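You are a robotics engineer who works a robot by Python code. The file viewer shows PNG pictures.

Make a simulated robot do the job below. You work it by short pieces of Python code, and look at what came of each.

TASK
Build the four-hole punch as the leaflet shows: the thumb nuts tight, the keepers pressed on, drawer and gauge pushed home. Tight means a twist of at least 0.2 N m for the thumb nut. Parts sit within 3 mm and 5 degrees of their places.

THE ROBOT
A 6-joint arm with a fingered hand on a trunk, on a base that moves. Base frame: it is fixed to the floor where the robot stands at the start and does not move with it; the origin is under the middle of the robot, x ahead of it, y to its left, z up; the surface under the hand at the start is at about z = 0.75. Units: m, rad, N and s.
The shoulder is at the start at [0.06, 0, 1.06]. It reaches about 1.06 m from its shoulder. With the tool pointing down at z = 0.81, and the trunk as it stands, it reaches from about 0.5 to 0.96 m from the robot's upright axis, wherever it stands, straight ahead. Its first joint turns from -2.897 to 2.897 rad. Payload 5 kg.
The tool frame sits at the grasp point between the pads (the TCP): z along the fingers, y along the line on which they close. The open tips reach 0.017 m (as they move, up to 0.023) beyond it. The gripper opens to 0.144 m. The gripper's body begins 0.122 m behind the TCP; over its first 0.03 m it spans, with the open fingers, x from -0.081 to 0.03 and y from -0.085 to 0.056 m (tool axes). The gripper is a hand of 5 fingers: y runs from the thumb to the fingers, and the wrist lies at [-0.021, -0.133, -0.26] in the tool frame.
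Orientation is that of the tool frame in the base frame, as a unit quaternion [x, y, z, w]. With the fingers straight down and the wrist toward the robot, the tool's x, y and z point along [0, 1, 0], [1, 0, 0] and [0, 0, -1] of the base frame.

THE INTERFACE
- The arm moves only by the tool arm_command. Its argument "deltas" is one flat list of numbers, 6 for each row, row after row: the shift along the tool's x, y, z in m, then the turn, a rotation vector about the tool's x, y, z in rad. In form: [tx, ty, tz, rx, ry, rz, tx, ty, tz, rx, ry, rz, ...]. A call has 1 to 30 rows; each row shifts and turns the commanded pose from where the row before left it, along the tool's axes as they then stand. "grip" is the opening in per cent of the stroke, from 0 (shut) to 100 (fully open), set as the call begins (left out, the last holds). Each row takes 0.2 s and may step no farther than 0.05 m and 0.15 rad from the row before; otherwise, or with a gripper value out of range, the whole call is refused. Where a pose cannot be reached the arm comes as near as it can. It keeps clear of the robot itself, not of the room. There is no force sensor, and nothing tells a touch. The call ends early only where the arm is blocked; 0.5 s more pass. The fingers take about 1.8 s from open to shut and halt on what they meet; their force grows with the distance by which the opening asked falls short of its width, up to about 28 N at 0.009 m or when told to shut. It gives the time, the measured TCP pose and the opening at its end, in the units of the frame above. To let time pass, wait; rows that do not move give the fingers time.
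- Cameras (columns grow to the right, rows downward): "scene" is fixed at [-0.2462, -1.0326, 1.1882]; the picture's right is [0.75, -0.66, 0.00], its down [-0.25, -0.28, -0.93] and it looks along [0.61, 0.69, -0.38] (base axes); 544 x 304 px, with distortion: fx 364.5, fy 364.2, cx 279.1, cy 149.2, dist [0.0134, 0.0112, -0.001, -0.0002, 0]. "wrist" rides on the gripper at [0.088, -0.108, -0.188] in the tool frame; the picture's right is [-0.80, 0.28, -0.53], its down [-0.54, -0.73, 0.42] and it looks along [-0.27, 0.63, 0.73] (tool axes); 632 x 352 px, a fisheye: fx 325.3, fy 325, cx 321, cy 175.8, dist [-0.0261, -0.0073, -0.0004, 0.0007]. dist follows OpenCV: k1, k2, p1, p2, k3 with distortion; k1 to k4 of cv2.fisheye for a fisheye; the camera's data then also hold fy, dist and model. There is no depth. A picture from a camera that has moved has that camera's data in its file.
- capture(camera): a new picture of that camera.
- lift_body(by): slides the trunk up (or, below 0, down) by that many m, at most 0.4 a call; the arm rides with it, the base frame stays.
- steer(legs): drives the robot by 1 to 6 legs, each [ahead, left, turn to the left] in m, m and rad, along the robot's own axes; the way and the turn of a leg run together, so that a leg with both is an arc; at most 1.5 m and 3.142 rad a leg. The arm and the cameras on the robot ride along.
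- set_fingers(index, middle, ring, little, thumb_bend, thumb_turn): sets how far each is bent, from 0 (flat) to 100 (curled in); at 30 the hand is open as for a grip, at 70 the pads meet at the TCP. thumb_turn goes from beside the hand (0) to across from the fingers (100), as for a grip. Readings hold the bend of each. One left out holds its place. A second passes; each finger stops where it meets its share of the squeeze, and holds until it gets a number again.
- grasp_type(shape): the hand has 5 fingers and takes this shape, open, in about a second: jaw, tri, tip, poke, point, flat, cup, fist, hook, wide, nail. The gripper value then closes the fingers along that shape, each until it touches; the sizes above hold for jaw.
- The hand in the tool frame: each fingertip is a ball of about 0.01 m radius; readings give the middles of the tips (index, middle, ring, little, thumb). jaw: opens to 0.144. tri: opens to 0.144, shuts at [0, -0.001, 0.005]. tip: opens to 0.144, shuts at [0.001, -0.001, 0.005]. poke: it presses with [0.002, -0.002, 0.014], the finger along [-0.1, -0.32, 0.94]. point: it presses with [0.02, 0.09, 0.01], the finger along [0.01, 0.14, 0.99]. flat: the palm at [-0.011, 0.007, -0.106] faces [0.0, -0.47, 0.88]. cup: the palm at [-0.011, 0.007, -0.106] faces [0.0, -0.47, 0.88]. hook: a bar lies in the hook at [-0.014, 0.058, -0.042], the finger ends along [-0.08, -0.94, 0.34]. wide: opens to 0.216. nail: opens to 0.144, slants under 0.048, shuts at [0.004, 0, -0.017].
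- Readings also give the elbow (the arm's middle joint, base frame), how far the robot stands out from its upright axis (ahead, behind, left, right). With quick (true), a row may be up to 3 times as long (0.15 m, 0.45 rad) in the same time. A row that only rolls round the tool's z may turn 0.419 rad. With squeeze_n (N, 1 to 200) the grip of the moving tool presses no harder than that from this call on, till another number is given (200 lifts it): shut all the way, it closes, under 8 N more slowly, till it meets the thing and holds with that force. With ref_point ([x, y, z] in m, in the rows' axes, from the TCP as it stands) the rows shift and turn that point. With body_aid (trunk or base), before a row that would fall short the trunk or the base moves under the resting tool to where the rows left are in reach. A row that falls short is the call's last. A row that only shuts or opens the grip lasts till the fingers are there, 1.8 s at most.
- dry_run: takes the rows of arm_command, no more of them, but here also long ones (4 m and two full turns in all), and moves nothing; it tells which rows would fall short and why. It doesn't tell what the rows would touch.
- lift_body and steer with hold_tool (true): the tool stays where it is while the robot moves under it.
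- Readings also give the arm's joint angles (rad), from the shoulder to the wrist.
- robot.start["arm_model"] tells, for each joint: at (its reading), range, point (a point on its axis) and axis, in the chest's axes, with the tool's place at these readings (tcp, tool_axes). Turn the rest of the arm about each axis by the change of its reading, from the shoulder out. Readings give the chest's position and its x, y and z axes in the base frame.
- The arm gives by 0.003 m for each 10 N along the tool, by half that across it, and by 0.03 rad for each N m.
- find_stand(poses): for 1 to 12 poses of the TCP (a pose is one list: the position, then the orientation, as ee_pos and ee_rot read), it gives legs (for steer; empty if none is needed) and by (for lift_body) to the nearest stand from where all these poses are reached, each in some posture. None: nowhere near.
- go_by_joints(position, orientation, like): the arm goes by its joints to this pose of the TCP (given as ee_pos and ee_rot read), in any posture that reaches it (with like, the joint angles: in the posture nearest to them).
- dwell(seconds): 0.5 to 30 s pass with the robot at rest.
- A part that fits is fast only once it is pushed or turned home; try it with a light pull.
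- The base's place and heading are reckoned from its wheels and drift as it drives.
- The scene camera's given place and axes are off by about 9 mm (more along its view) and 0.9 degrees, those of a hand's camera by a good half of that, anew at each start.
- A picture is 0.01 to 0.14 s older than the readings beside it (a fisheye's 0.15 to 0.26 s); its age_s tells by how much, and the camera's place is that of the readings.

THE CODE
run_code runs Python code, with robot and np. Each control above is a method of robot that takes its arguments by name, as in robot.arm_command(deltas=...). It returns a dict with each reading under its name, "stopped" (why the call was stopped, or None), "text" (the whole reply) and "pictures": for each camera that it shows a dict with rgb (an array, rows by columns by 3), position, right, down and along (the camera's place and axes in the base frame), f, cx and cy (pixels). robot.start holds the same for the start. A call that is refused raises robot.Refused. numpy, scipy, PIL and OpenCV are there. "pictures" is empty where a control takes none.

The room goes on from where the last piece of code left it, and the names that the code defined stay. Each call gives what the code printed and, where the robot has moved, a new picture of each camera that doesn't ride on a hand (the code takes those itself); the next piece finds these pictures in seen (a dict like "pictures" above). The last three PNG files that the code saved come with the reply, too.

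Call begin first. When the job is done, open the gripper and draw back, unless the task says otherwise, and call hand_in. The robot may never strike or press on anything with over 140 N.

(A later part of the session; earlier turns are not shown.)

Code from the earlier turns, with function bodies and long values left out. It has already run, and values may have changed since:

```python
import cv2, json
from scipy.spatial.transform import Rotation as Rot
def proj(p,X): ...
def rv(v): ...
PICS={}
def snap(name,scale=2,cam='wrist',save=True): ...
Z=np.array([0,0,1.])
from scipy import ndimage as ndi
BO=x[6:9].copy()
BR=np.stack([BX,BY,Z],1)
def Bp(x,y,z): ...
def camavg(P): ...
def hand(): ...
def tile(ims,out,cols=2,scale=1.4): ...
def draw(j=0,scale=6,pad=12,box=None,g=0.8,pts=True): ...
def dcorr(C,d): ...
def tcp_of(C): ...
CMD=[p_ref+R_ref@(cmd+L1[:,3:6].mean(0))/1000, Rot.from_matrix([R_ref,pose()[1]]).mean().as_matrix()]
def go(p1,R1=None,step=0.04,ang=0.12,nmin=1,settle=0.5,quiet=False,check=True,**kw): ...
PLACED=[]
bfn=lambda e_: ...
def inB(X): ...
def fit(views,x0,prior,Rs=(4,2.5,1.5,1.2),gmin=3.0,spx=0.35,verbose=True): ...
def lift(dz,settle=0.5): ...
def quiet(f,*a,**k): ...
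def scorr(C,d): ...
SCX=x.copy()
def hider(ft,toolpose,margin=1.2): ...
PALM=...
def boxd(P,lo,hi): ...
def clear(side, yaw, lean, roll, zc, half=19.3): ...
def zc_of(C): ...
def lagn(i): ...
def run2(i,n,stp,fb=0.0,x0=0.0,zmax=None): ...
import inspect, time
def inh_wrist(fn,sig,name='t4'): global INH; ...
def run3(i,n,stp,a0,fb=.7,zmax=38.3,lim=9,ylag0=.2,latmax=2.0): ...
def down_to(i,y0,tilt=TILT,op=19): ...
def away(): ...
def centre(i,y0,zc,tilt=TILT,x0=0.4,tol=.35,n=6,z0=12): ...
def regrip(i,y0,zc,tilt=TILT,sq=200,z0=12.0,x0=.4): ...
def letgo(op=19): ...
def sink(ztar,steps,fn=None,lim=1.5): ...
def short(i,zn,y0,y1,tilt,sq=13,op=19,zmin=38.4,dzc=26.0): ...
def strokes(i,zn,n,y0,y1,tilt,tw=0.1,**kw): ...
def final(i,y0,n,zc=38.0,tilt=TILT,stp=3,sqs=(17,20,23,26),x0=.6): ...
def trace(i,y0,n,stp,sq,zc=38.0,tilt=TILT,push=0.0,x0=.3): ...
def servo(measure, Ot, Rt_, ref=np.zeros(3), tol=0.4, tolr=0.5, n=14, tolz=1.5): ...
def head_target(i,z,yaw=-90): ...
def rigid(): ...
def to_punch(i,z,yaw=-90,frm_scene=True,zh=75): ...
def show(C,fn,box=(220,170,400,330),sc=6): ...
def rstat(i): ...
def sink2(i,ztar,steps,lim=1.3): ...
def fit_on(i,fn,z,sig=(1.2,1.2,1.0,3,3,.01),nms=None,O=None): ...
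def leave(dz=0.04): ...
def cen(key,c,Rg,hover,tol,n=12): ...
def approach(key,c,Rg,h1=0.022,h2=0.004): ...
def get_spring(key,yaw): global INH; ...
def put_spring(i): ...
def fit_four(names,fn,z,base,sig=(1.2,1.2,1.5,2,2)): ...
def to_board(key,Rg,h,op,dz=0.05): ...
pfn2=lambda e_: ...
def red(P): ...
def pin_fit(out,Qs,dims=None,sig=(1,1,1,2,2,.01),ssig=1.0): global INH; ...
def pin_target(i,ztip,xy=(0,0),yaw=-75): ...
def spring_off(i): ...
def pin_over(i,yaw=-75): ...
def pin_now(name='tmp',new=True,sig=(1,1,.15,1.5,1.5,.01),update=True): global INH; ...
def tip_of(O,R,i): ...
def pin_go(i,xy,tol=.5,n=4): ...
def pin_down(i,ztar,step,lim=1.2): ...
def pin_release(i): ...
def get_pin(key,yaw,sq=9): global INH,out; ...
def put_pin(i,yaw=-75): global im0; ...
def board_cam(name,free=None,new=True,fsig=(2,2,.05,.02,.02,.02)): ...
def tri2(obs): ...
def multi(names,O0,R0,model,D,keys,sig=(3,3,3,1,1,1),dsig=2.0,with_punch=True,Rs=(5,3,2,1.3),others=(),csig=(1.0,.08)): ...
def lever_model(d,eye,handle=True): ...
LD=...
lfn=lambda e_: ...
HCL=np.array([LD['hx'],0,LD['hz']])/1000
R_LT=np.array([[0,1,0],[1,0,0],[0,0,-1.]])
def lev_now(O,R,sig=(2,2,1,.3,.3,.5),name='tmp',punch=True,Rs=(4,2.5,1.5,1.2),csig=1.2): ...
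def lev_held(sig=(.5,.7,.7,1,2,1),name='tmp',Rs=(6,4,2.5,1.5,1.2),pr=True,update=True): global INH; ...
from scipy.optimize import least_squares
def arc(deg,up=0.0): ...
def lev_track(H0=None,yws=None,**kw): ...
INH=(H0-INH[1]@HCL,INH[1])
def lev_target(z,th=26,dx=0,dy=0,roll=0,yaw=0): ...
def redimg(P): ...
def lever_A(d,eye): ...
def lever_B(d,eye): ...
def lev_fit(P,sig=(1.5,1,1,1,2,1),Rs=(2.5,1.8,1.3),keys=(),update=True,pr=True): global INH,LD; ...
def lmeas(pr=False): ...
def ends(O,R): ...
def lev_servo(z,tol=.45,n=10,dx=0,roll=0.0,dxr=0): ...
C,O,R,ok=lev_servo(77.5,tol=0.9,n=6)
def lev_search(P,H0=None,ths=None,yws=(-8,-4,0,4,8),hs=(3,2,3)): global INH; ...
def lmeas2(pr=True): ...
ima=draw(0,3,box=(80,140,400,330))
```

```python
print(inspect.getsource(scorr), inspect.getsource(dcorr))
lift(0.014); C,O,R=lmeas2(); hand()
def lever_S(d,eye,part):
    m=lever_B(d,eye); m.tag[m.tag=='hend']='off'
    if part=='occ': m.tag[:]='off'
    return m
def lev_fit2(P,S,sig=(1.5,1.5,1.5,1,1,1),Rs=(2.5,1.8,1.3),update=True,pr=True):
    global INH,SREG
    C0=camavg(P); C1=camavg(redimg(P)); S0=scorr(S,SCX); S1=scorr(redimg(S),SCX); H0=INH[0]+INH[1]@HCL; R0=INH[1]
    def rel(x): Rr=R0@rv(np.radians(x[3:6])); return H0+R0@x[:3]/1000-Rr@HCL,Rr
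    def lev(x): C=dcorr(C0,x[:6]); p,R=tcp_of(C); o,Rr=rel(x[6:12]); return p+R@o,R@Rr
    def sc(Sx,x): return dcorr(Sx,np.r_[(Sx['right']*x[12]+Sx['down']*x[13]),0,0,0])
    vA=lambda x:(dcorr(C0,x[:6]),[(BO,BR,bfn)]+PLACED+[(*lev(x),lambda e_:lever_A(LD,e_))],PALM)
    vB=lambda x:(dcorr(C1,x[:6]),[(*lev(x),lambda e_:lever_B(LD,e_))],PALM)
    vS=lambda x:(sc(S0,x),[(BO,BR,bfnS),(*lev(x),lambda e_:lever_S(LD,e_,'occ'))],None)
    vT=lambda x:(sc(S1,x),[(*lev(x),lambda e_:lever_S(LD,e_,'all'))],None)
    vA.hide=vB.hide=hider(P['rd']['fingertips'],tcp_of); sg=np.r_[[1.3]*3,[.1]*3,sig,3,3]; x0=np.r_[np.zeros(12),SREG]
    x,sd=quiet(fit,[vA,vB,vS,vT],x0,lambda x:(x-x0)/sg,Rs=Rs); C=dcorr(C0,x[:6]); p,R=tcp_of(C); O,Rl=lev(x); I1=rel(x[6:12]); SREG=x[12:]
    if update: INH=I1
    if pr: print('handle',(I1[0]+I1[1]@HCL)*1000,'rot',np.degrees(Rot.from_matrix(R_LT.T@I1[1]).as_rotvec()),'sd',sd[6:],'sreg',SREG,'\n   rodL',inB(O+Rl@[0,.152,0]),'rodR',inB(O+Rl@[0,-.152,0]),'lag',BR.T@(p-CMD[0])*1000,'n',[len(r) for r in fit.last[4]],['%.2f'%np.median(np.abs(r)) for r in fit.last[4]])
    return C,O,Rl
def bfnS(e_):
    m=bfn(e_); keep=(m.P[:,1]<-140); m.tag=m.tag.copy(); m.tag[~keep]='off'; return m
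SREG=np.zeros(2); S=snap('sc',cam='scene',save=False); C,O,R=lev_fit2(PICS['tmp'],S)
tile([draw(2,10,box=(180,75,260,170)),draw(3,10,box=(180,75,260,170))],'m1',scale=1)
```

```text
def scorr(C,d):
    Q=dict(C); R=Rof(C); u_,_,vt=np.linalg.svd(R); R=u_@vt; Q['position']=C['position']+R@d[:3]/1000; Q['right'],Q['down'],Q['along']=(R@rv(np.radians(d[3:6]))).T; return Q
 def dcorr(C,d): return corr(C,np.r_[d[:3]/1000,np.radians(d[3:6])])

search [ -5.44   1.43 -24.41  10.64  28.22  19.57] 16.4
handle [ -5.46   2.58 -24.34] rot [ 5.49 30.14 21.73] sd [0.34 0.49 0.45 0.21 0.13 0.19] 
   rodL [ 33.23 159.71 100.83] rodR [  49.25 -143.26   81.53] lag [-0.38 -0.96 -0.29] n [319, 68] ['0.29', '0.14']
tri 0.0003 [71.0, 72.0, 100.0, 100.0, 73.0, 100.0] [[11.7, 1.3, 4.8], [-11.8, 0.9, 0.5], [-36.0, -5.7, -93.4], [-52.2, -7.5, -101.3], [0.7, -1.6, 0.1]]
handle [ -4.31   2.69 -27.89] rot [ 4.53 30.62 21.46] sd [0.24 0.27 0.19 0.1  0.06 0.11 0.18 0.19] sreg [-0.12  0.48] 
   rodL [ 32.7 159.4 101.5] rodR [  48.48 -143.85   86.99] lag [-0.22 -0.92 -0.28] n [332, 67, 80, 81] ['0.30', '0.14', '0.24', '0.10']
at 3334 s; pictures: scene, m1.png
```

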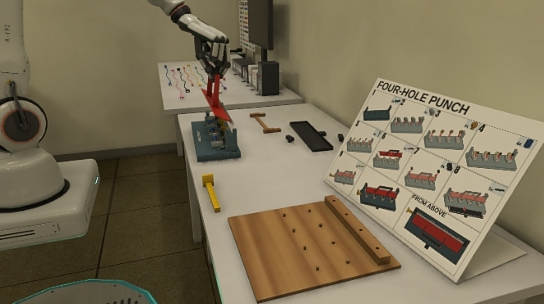

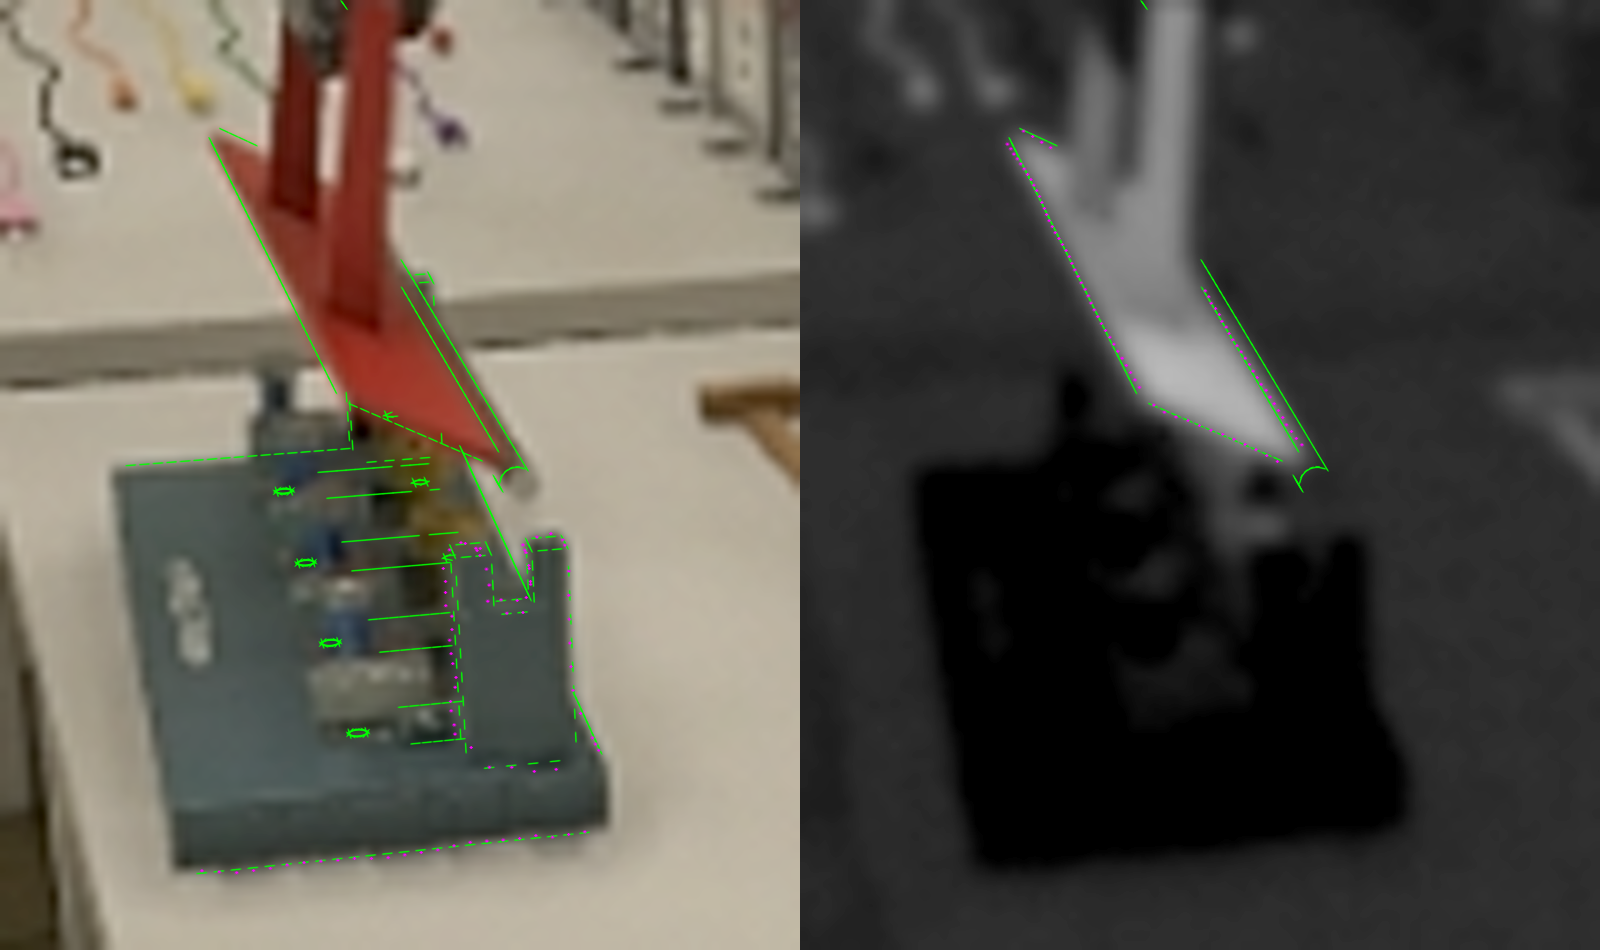

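```python
import inspect
def lmeas(pr=False):
    P=snap('tmp',save=False); S=snap('sc',cam='scene',save=False); return lev_fit2(P,S,sig=(1,.7,.7,.6,1,.6),pr=pr)
C,O,R=lmeas(True)
C,O,R,ok=lev_servo(84,tol=1.0,n=5)
print(ok)
C,O,R=lmeas(True)
S=PICS['sc']; P=PICS['tmp']
from PIL import Image
Image.fromarray(S['rgb'][75:170,170:290]).resize((120*8,95*8),Image.BICUBIC).save('a.png')
Image.fromarray(P['rgb']).resize((632*2,352*2),Image.BICUBIC).save('b.png')
```

```text
handle [ -4.26   2.61 -28.03] rot [ 4.49 30.62 21.41] sd [0.24 0.25 0.18 0.1  0.06 0.1  0.18 0.19] sreg [-0.22  0.45] 
   rodL [ 32.69 159.38 101.41] rodR [  48.35 -143.89   87.18] lag [-0.21 -0.92 -0.35] n [331, 67, 80, 81] ['0.31', '0.17', '0.25', '0.10']
L [ 32.65 159.34 101.61] R [  48.41 -143.92   87.13] th 30.3
L [ 45.66 154.47  86.7 ] R [  46.01 -149.5    81.91] th 30.0
L [ 44.68 151.09  85.41] R [  45.77 -152.9    82.61] th 30.0
True
handle [ -5.25   3.12 -27.05] rot [ 5.81 30.68 22.03] sd [0.23 0.24 0.18 0.1  0.06 0.1  0.16 0.19] sreg [0.78 0.24] 
   rodL [ 44.64 151.09  85.54] rodR [  45.78 -152.9    82.38] lag [-0.42 -1.41  0.55] n [385, 68, 74, 86] ['0.34', '0.15', '0.22', '0.06']
at 3337 s; pictures: scene, a.png, b.png
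```

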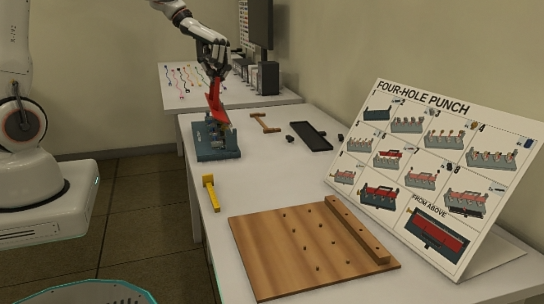

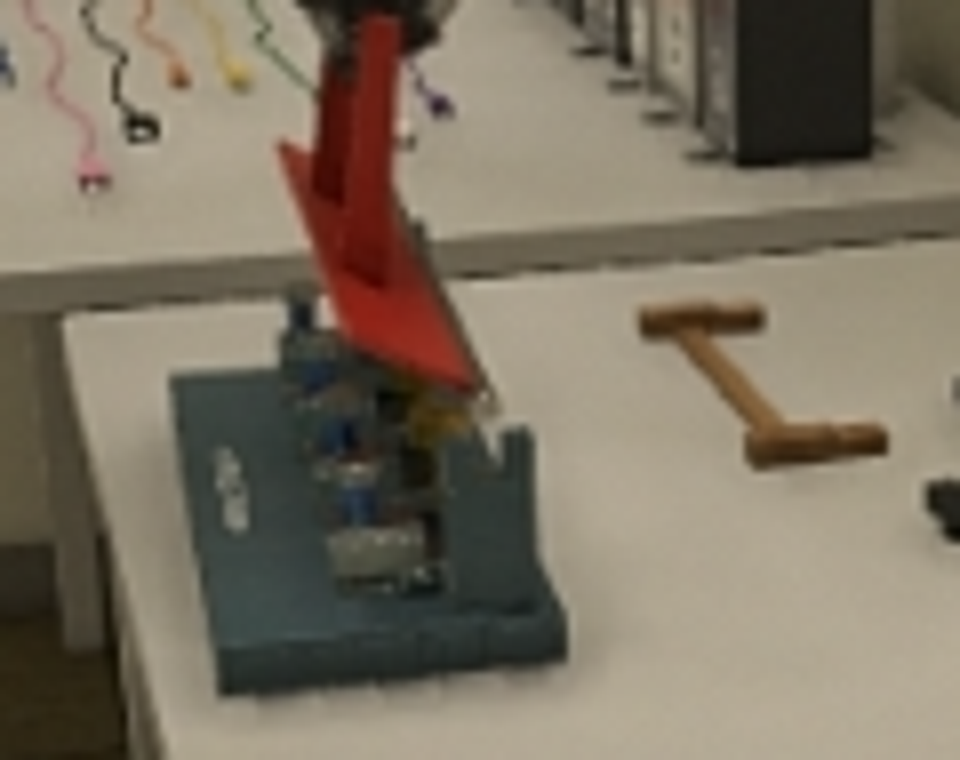

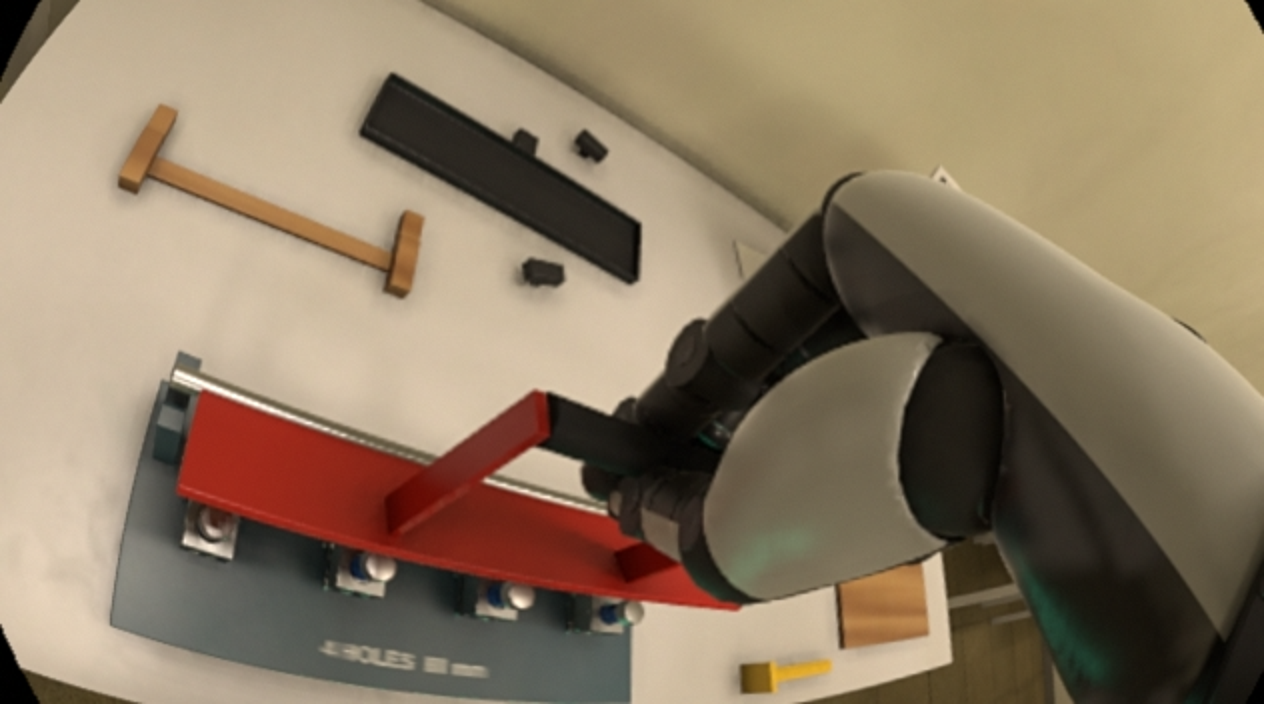

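```python
C,O,R,ok=lev_servo(77,tol=.6,n=7)
print(ok)
C,O,R=lmeas(True)
def views(box=(170,75,290,170)):
    S=PICS['sc']; P=PICS['tmp']
    Image.fromarray(S['rgb'][110:155,210:255]).resize((45*20,45*20),Image.BICUBIC).save('a.png')
    Image.fromarray(P['rgb'][150:290,50:200]).resize((150*6,140*6),Image.BICUBIC).save('b.png')
views()
```

```text
L [ 44.65 151.12  85.61] R [  45.8  -152.87   82.41] th 30.0
L [ 44.41 151.92  77.58] R [  45.26 -152.09   76.57] th 30.4
L [ 44.05 154.8   78.  ] R [  46.2  -149.18   74.66] th 30.4
L [ 46.58 150.69  75.25] R [  46.66 -153.3    78.68] th 29.8
L [ 45.75 151.86  77.09] R [  45.81 -152.14   78.52] th 29.7
L [ 45.37 151.38  76.91] R [  45.65 -152.63   76.65] th 29.8
True
handle [ -4.27   3.29 -27.42] rot [ 5.92 30.53 22.39] sd [0.23 0.24 0.18 0.1  0.06 0.1  0.16 0.19] sreg [0.59 0.41] 
   rodL [ 45.36 151.38  76.95] rodR [  45.64 -152.63   76.57] lag [ 0.47 -1.97 -0.1 ] n [371, 69, 74, 86] ['0.33', '0.13', '0.25', '0.08']
at 3344 s; pictures: scene, a.png, b.png
```

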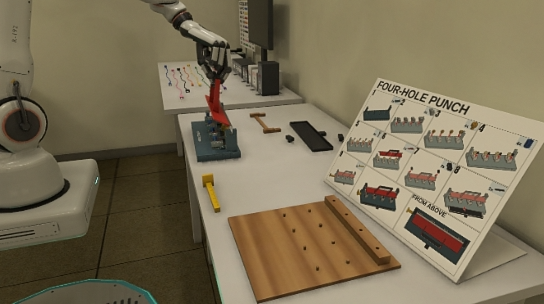

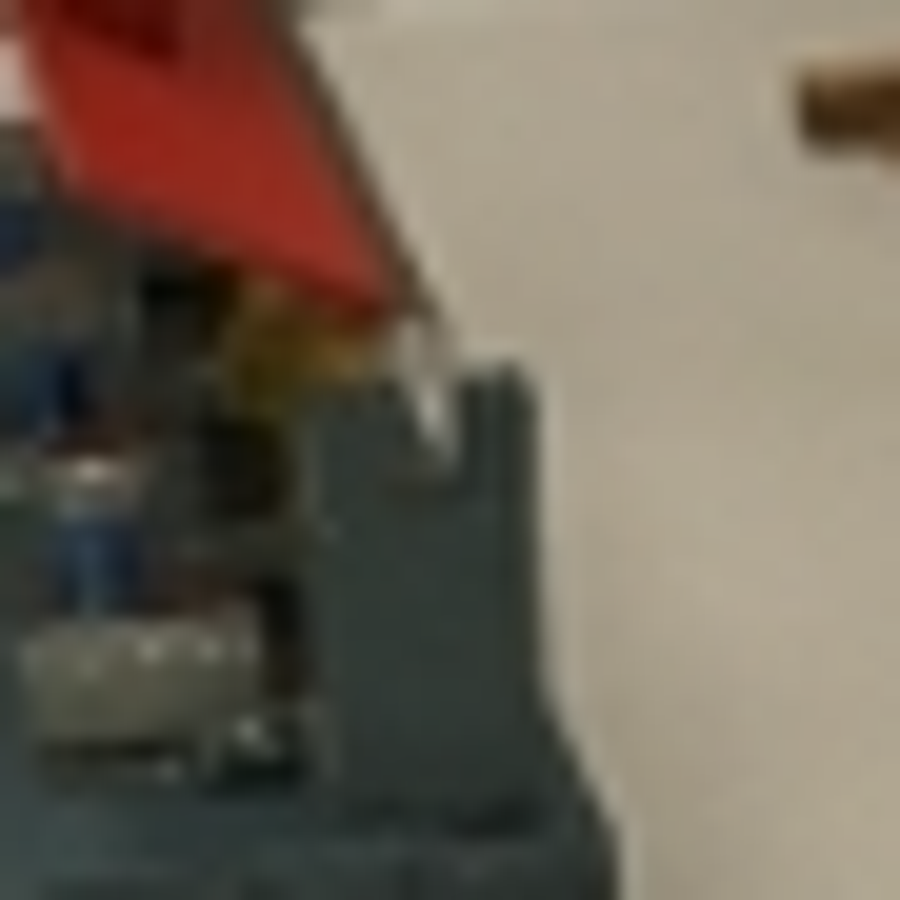

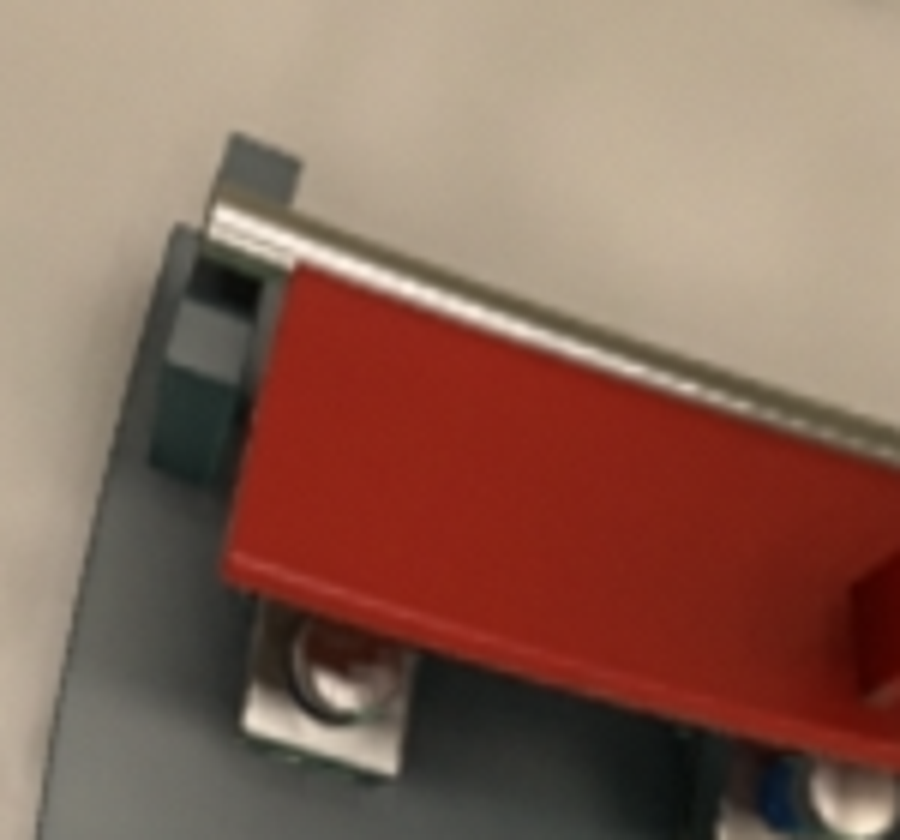

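```python
for dz in (-.003,-.003,-.003):
    lift(dz); C,O,R=lmeas(True)
views()
```

```text
handle [ -4.36   3.27 -27.54] rot [ 5.91 30.75 22.45] sd [0.23 0.24 0.18 0.1  0.06 0.1  0.16 0.19] sreg [-0.17  0.46] 
   rodL [ 44.77 151.86  74.34] rodR [  45.07 -152.15   74.04] lag [ 0.42 -1.44  0.28] n [357, 69, 74, 86] ['0.32', '0.15', '0.23', '0.08']
handle [ -4.27   3.32 -27.74] rot [ 5.86 30.53 22.81] sd [0.23 0.25 0.18 0.1  0.06 0.1  0.16 0.19] sreg [0.9  0.32] 
   rodL [ 44.12 152.22  71.81] rodR [  46.32 -151.78   71.4 ] lag [ 0.19 -1.34  0.44] n [358, 69, 74, 85] ['0.32', '0.14', '0.23', '0.10']
handle [ -4.02   3.26 -27.93] rot [ 7.37 31.28 23.06] sd [0.23 0.24 0.19 0.1  0.06 0.1  0.15 0.19] sreg [0.9  0.24] 
   rodL [ 43.86 155.92  72.13] rodR [  44.63 -147.98   64.02] lag [ 0.29 -0.93 -0.09] n [333, 71, 81, 85] ['0.31', '0.16', '0.25', '0.08']
at 3347 s; pictures: scene, a.png, b.png
```

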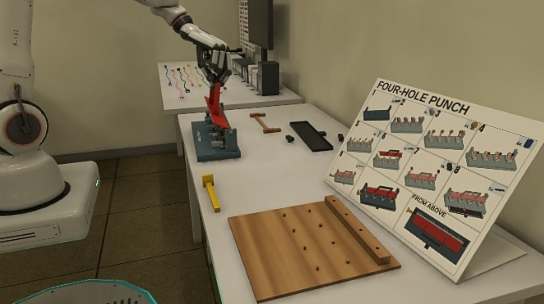

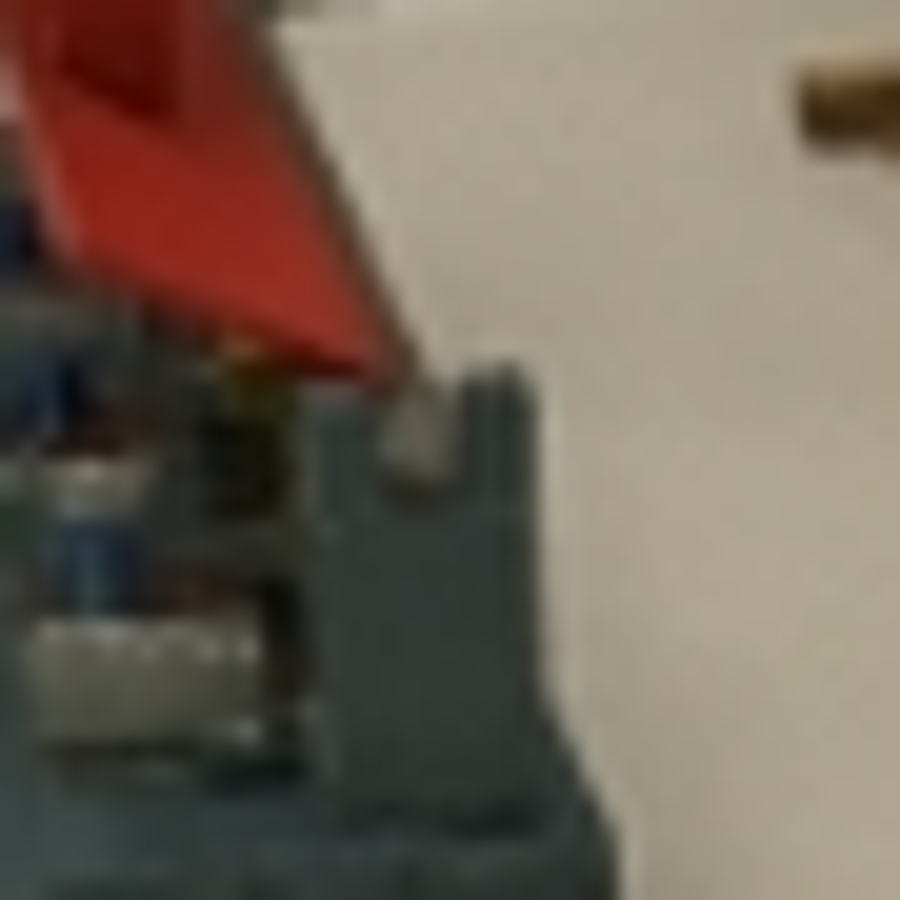

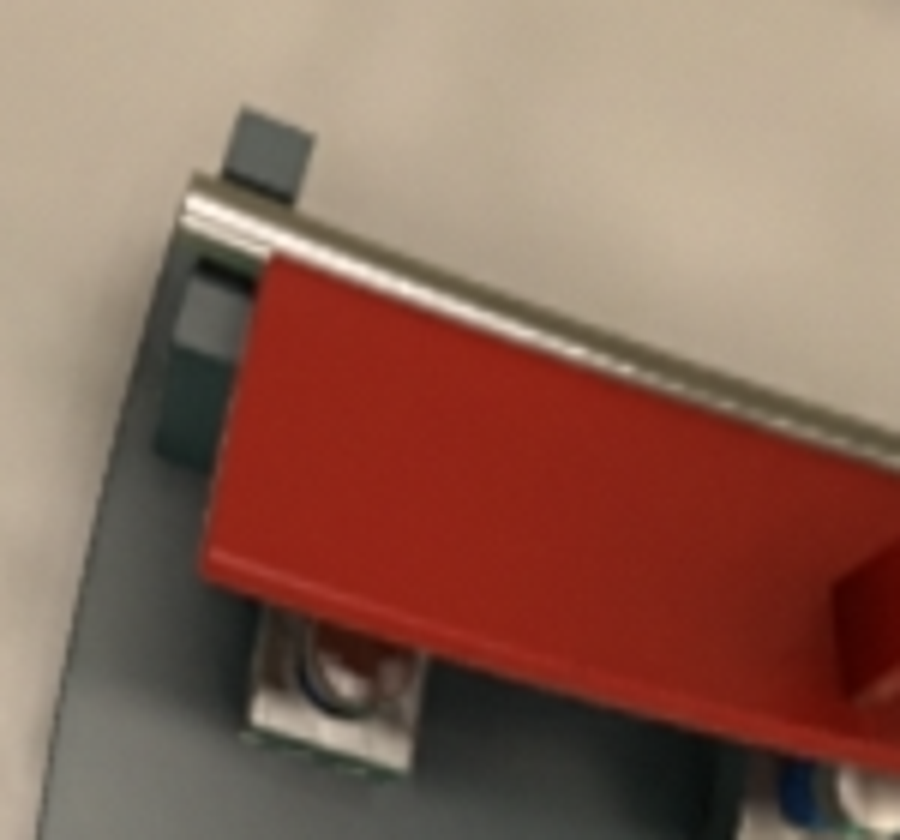

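```python
P=PICS['tmp']
def ov_left(C,O,R,P,box=(60,155,130,235),s=12,name='b.png'):
    im=Image.fromarray(P['rgb'][box[1]:box[3],box[0]:box[2]]).resize(((box[2]-box[0])*s,(box[3]-box[1])*s),Image.BICUBIC)
    raw=np.clip((np.asarray(im)/255.)**0.7*255,0,255).astype(np.uint8); a=raw.copy()
    def line(X,col):
        uv=(proj(C,np.array(X))-np.array(box[:2])+.5)*s
        cv2.polylines(a,[np.round(uv).astype(np.int32)],False,col,1,cv2.LINE_AA)
    for x0,x1 in((28.45,39.1),(51.15,61.9)):
        line([Bp(x0,146.9,68),Bp(x1,146.9,68),Bp(x1,158.4,68),Bp(x0,158.4,68),Bp(x0,146.9,68)],(0,255,0))
    t=np.linspace(0,2*np.pi,40)
    for yy in (157.3,144.5):
        line([O+R@np.array([4.8*np.cos(q),yy,4.8*np.sin(q)])/1000 for q in t],(0,255,255))
    line([O+R@np.array(q)/1000 for q in ([-4,144.5,2],[-55.3,144.5,2],[-55.3,100,2])],(255,255,0))
    Image.fromarray(np.hstack([raw,a])).save(name)
ov_left(C,O,R,P)
print(inB(C['position']))
```

```text
[-43.34 152.08 323.43]
at 3347 s; pictures: b.png
```

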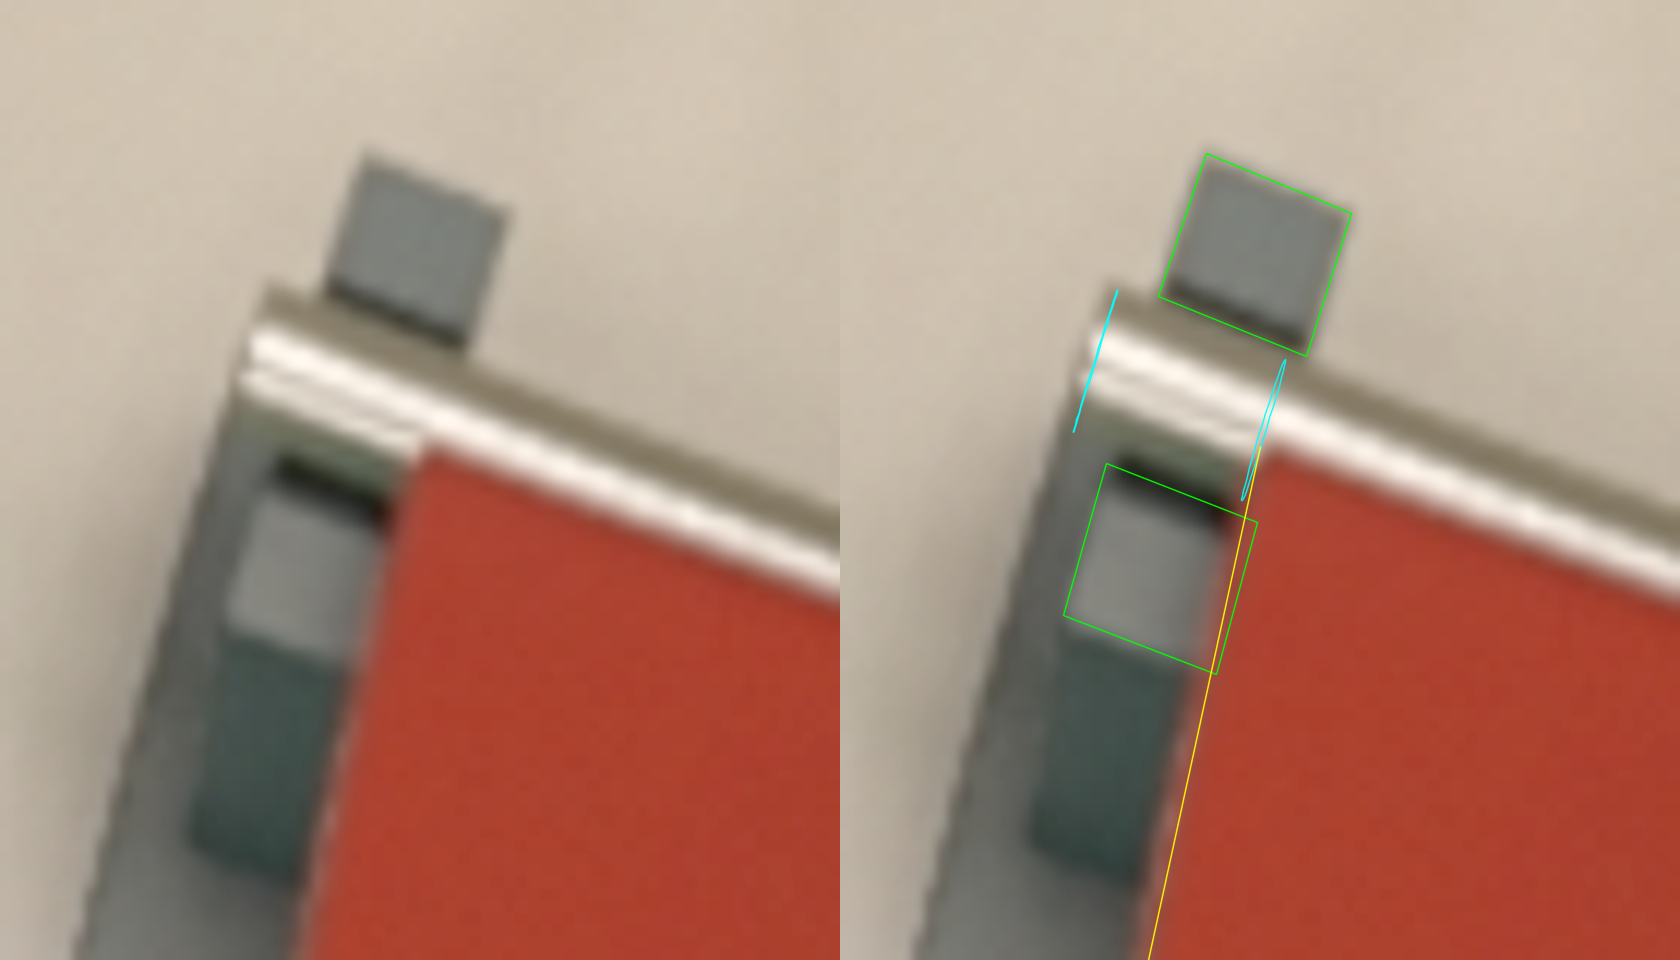

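```python
quiet(go,CMD[0]+BR@np.array([0.7,-3.4,0])/1000,step=.002,quiet=True)
C,O,R=lmeas(True); views(); ov_left(C,O,R,PICS['tmp'])
```

```text
handle [ -4.31   3.33 -27.9 ] rot [ 7.37 31.5  23.04] sd [0.22 0.24 0.18 0.1  0.06 0.11 0.15 0.19] sreg [0.62 0.37] 
   rodL [ 44.07 151.86  72.89] rodR [  44.76 -152.01   63.73] lag [ 0.12 -1.62  0.16] n [352, 71, 81, 85] ['0.32', '0.14', '0.25', '0.09']
at 3349 s; pictures: scene, a.png, b.png
```

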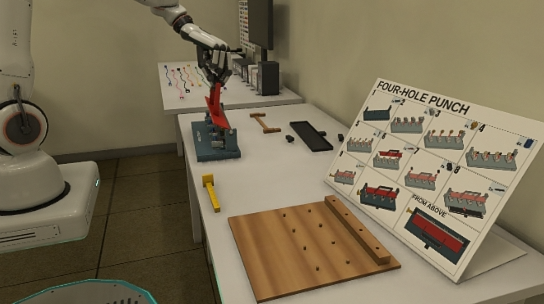

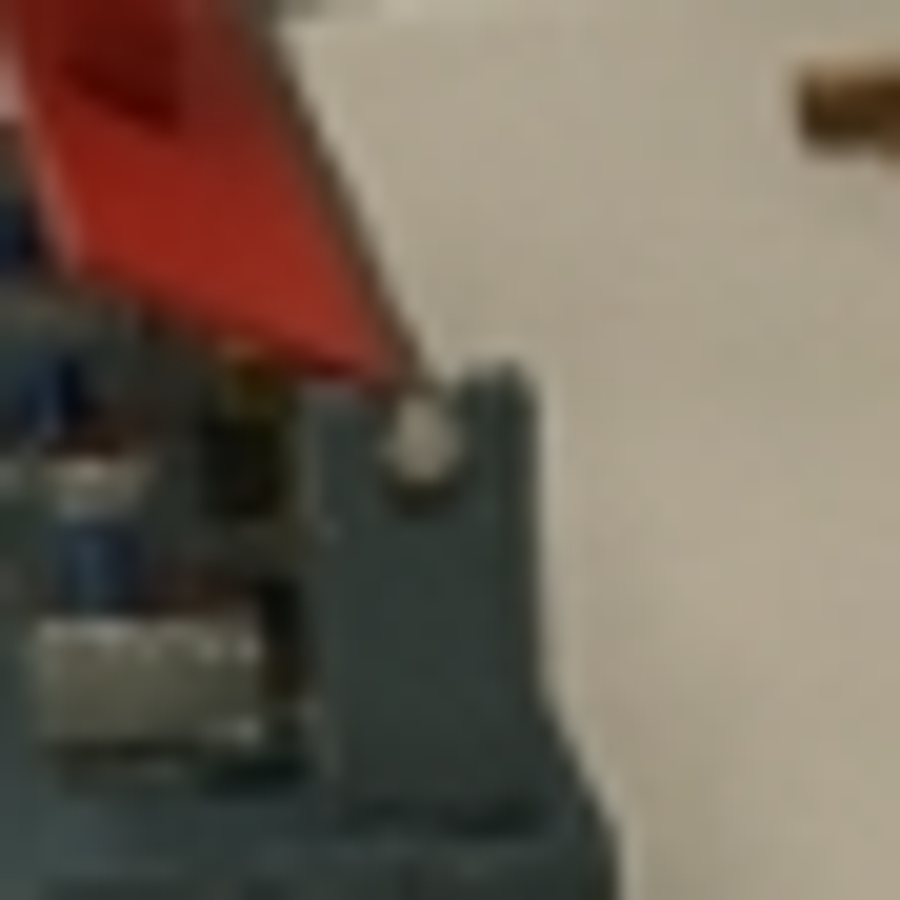

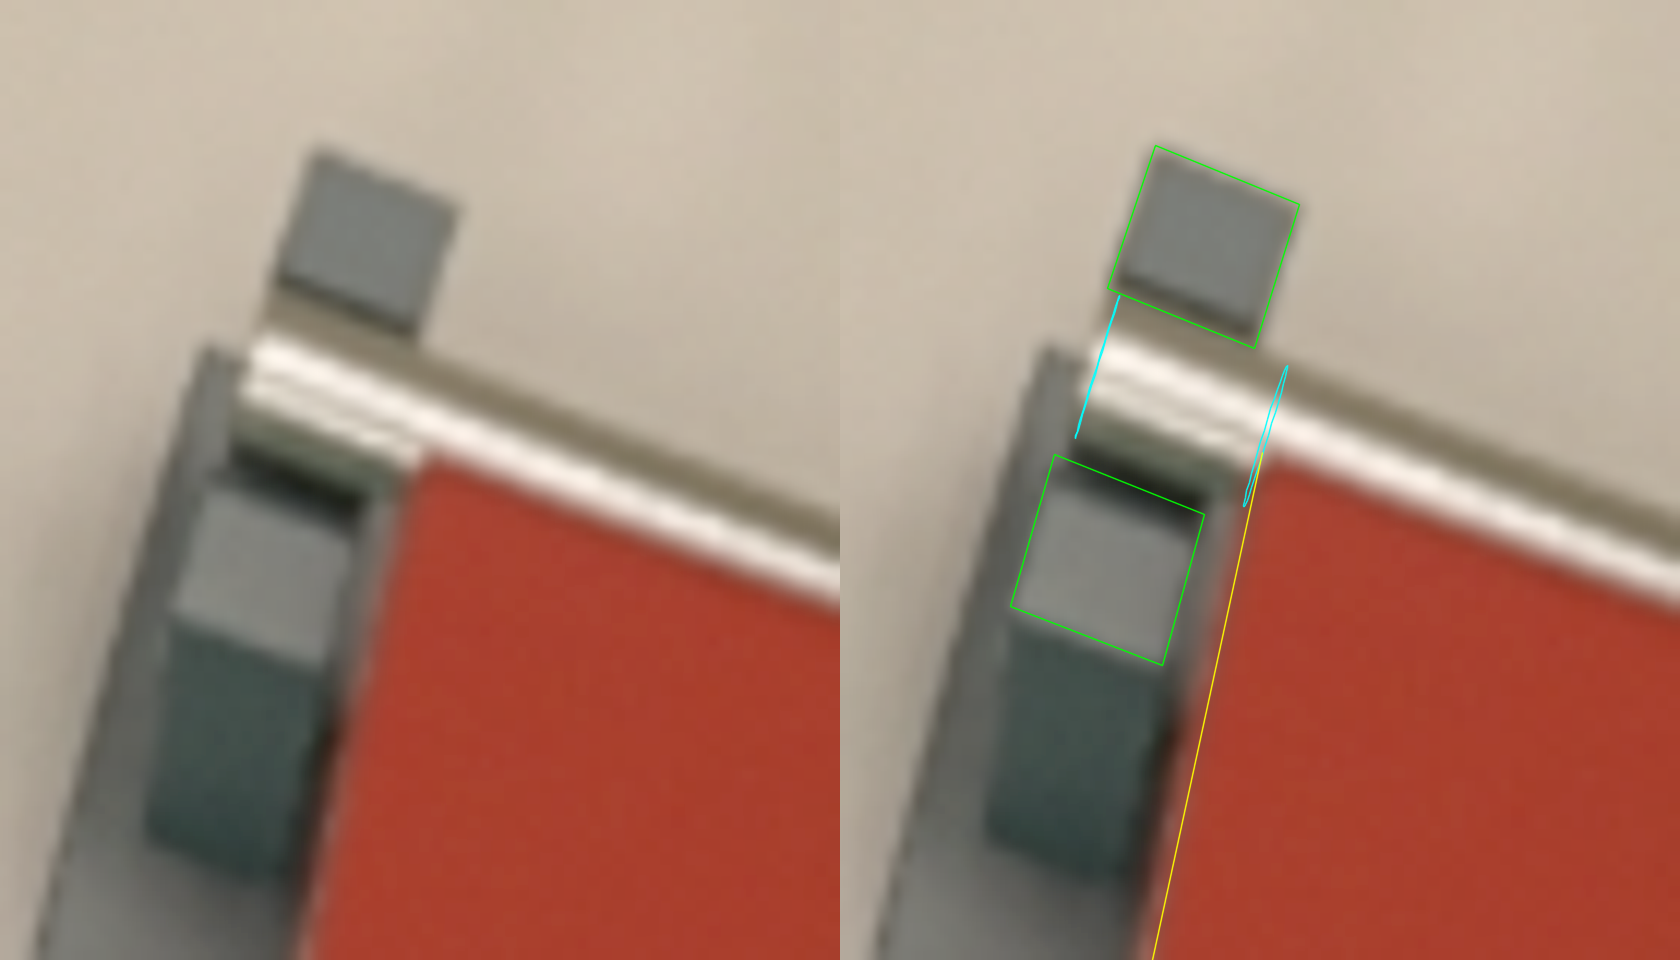

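```python
for dz in (-.002,-.002):
    lift(dz); C,O,R=lmeas(True)
views(); ov_left(C,O,R,PICS['tmp'])
```

```text
handle [ -4.36   3.34 -27.95] rot [ 7.38 31.54 23.05] sd [0.23 0.25 0.19 0.1  0.06 0.11 0.15 0.19] sreg [0.47 0.45] 
   rodL [ 43.89 152.03  70.93] rodR [  44.76 -151.84   61.87] lag [ 0.17 -1.4   0.21] n [349, 71, 82, 84] ['0.31', '0.13', '0.25', '0.10']
handle [ -4.45   3.43 -27.77] rot [ 7.52 31.64 23.05] sd [0.23 0.25 0.19 0.1  0.06 0.11 0.15 0.19] sreg [0.47 0.39] 
   rodL [ 44.65 152.05  69.8 ] rodR [  44.8  -151.8    59.98] lag [ 0.67 -1.47  0.87] n [348, 71, 81, 84] ['0.29', '0.13', '0.24', '0.09']
at 3351 s; pictures: scene, a.png, b.png
```

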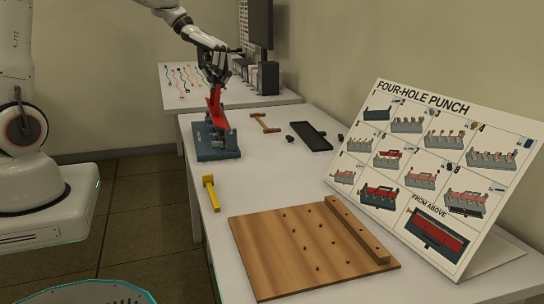

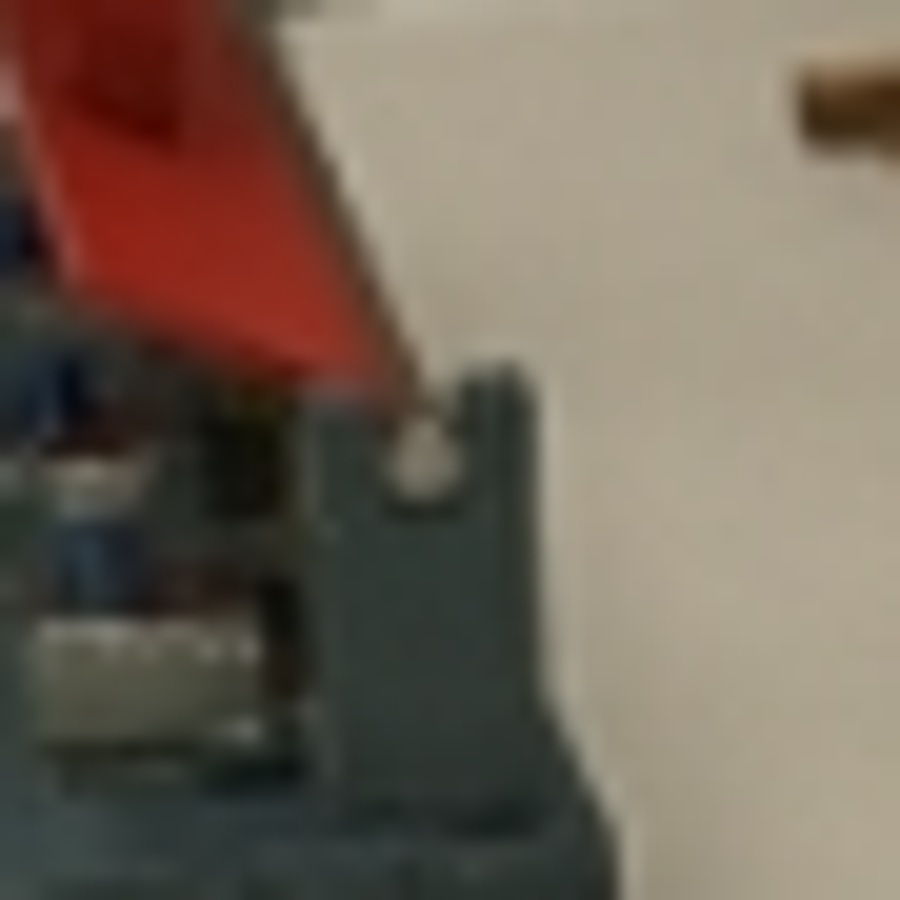

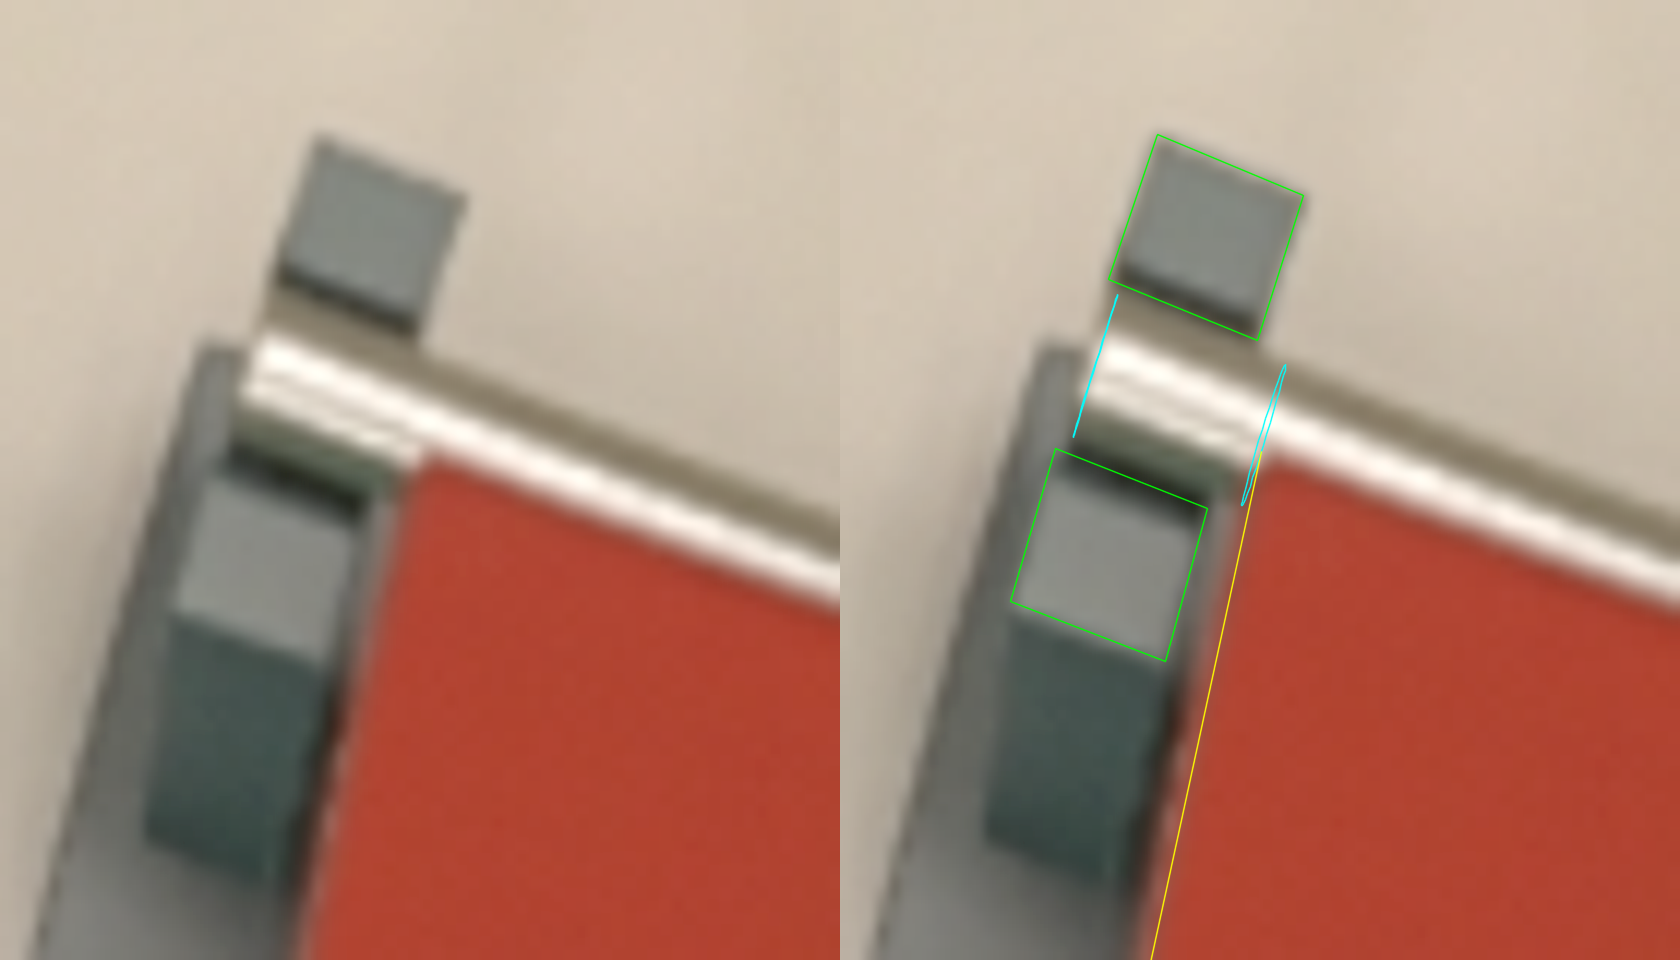

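```python
for dz in (-.002,-.002,-.002):
    lift(dz); C,O,R=lmeas(True)
views(); ov_left(C,O,R,PICS['tmp'])
```

```text
handle [ -4.31   3.46 -27.65] rot [ 7.42 31.86 23.06] sd [0.23 0.25 0.18 0.1  0.06 0.11 0.15 0.19] sreg [0.4  0.32] 
   rodL [ 44.29 152.13  67.16] rodR [  44.83 -151.73   57.7 ] lag [ 0.89 -1.39  0.62] n [332, 71, 80, 83] ['0.32', '0.15', '0.23', '0.10']
handle [ -4.31   3.55 -27.85] rot [ 7.04 31.7  22.9 ] sd [0.24 0.25 0.19 0.1  0.06 0.11 0.15 0.19] sreg [0.41 0.37] 
   rodL [ 44.22 151.23  64.29] rodR [  44.73 -152.68   56.76] lag [ 0.47 -1.51  0.49] n [327, 71, 80, 83] ['0.31', '0.18', '0.25', '0.08']
handle [ -4.13   3.41 -27.92] rot [ 6.77 31.49 22.8 ] sd [0.24 0.26 0.18 0.1  0.06 0.11 0.15 0.19] sreg [0.38 0.36] 
   rodL [ 44.18 151.06  61.54] rodR [  44.88 -152.91   56.5 ] lag [ 0.26 -1.03  0.94] n [322, 69, 78, 82] ['0.32', '0.13', '0.22', '0.08']
at 3355 s; pictures: scene, a.png, b.png
```

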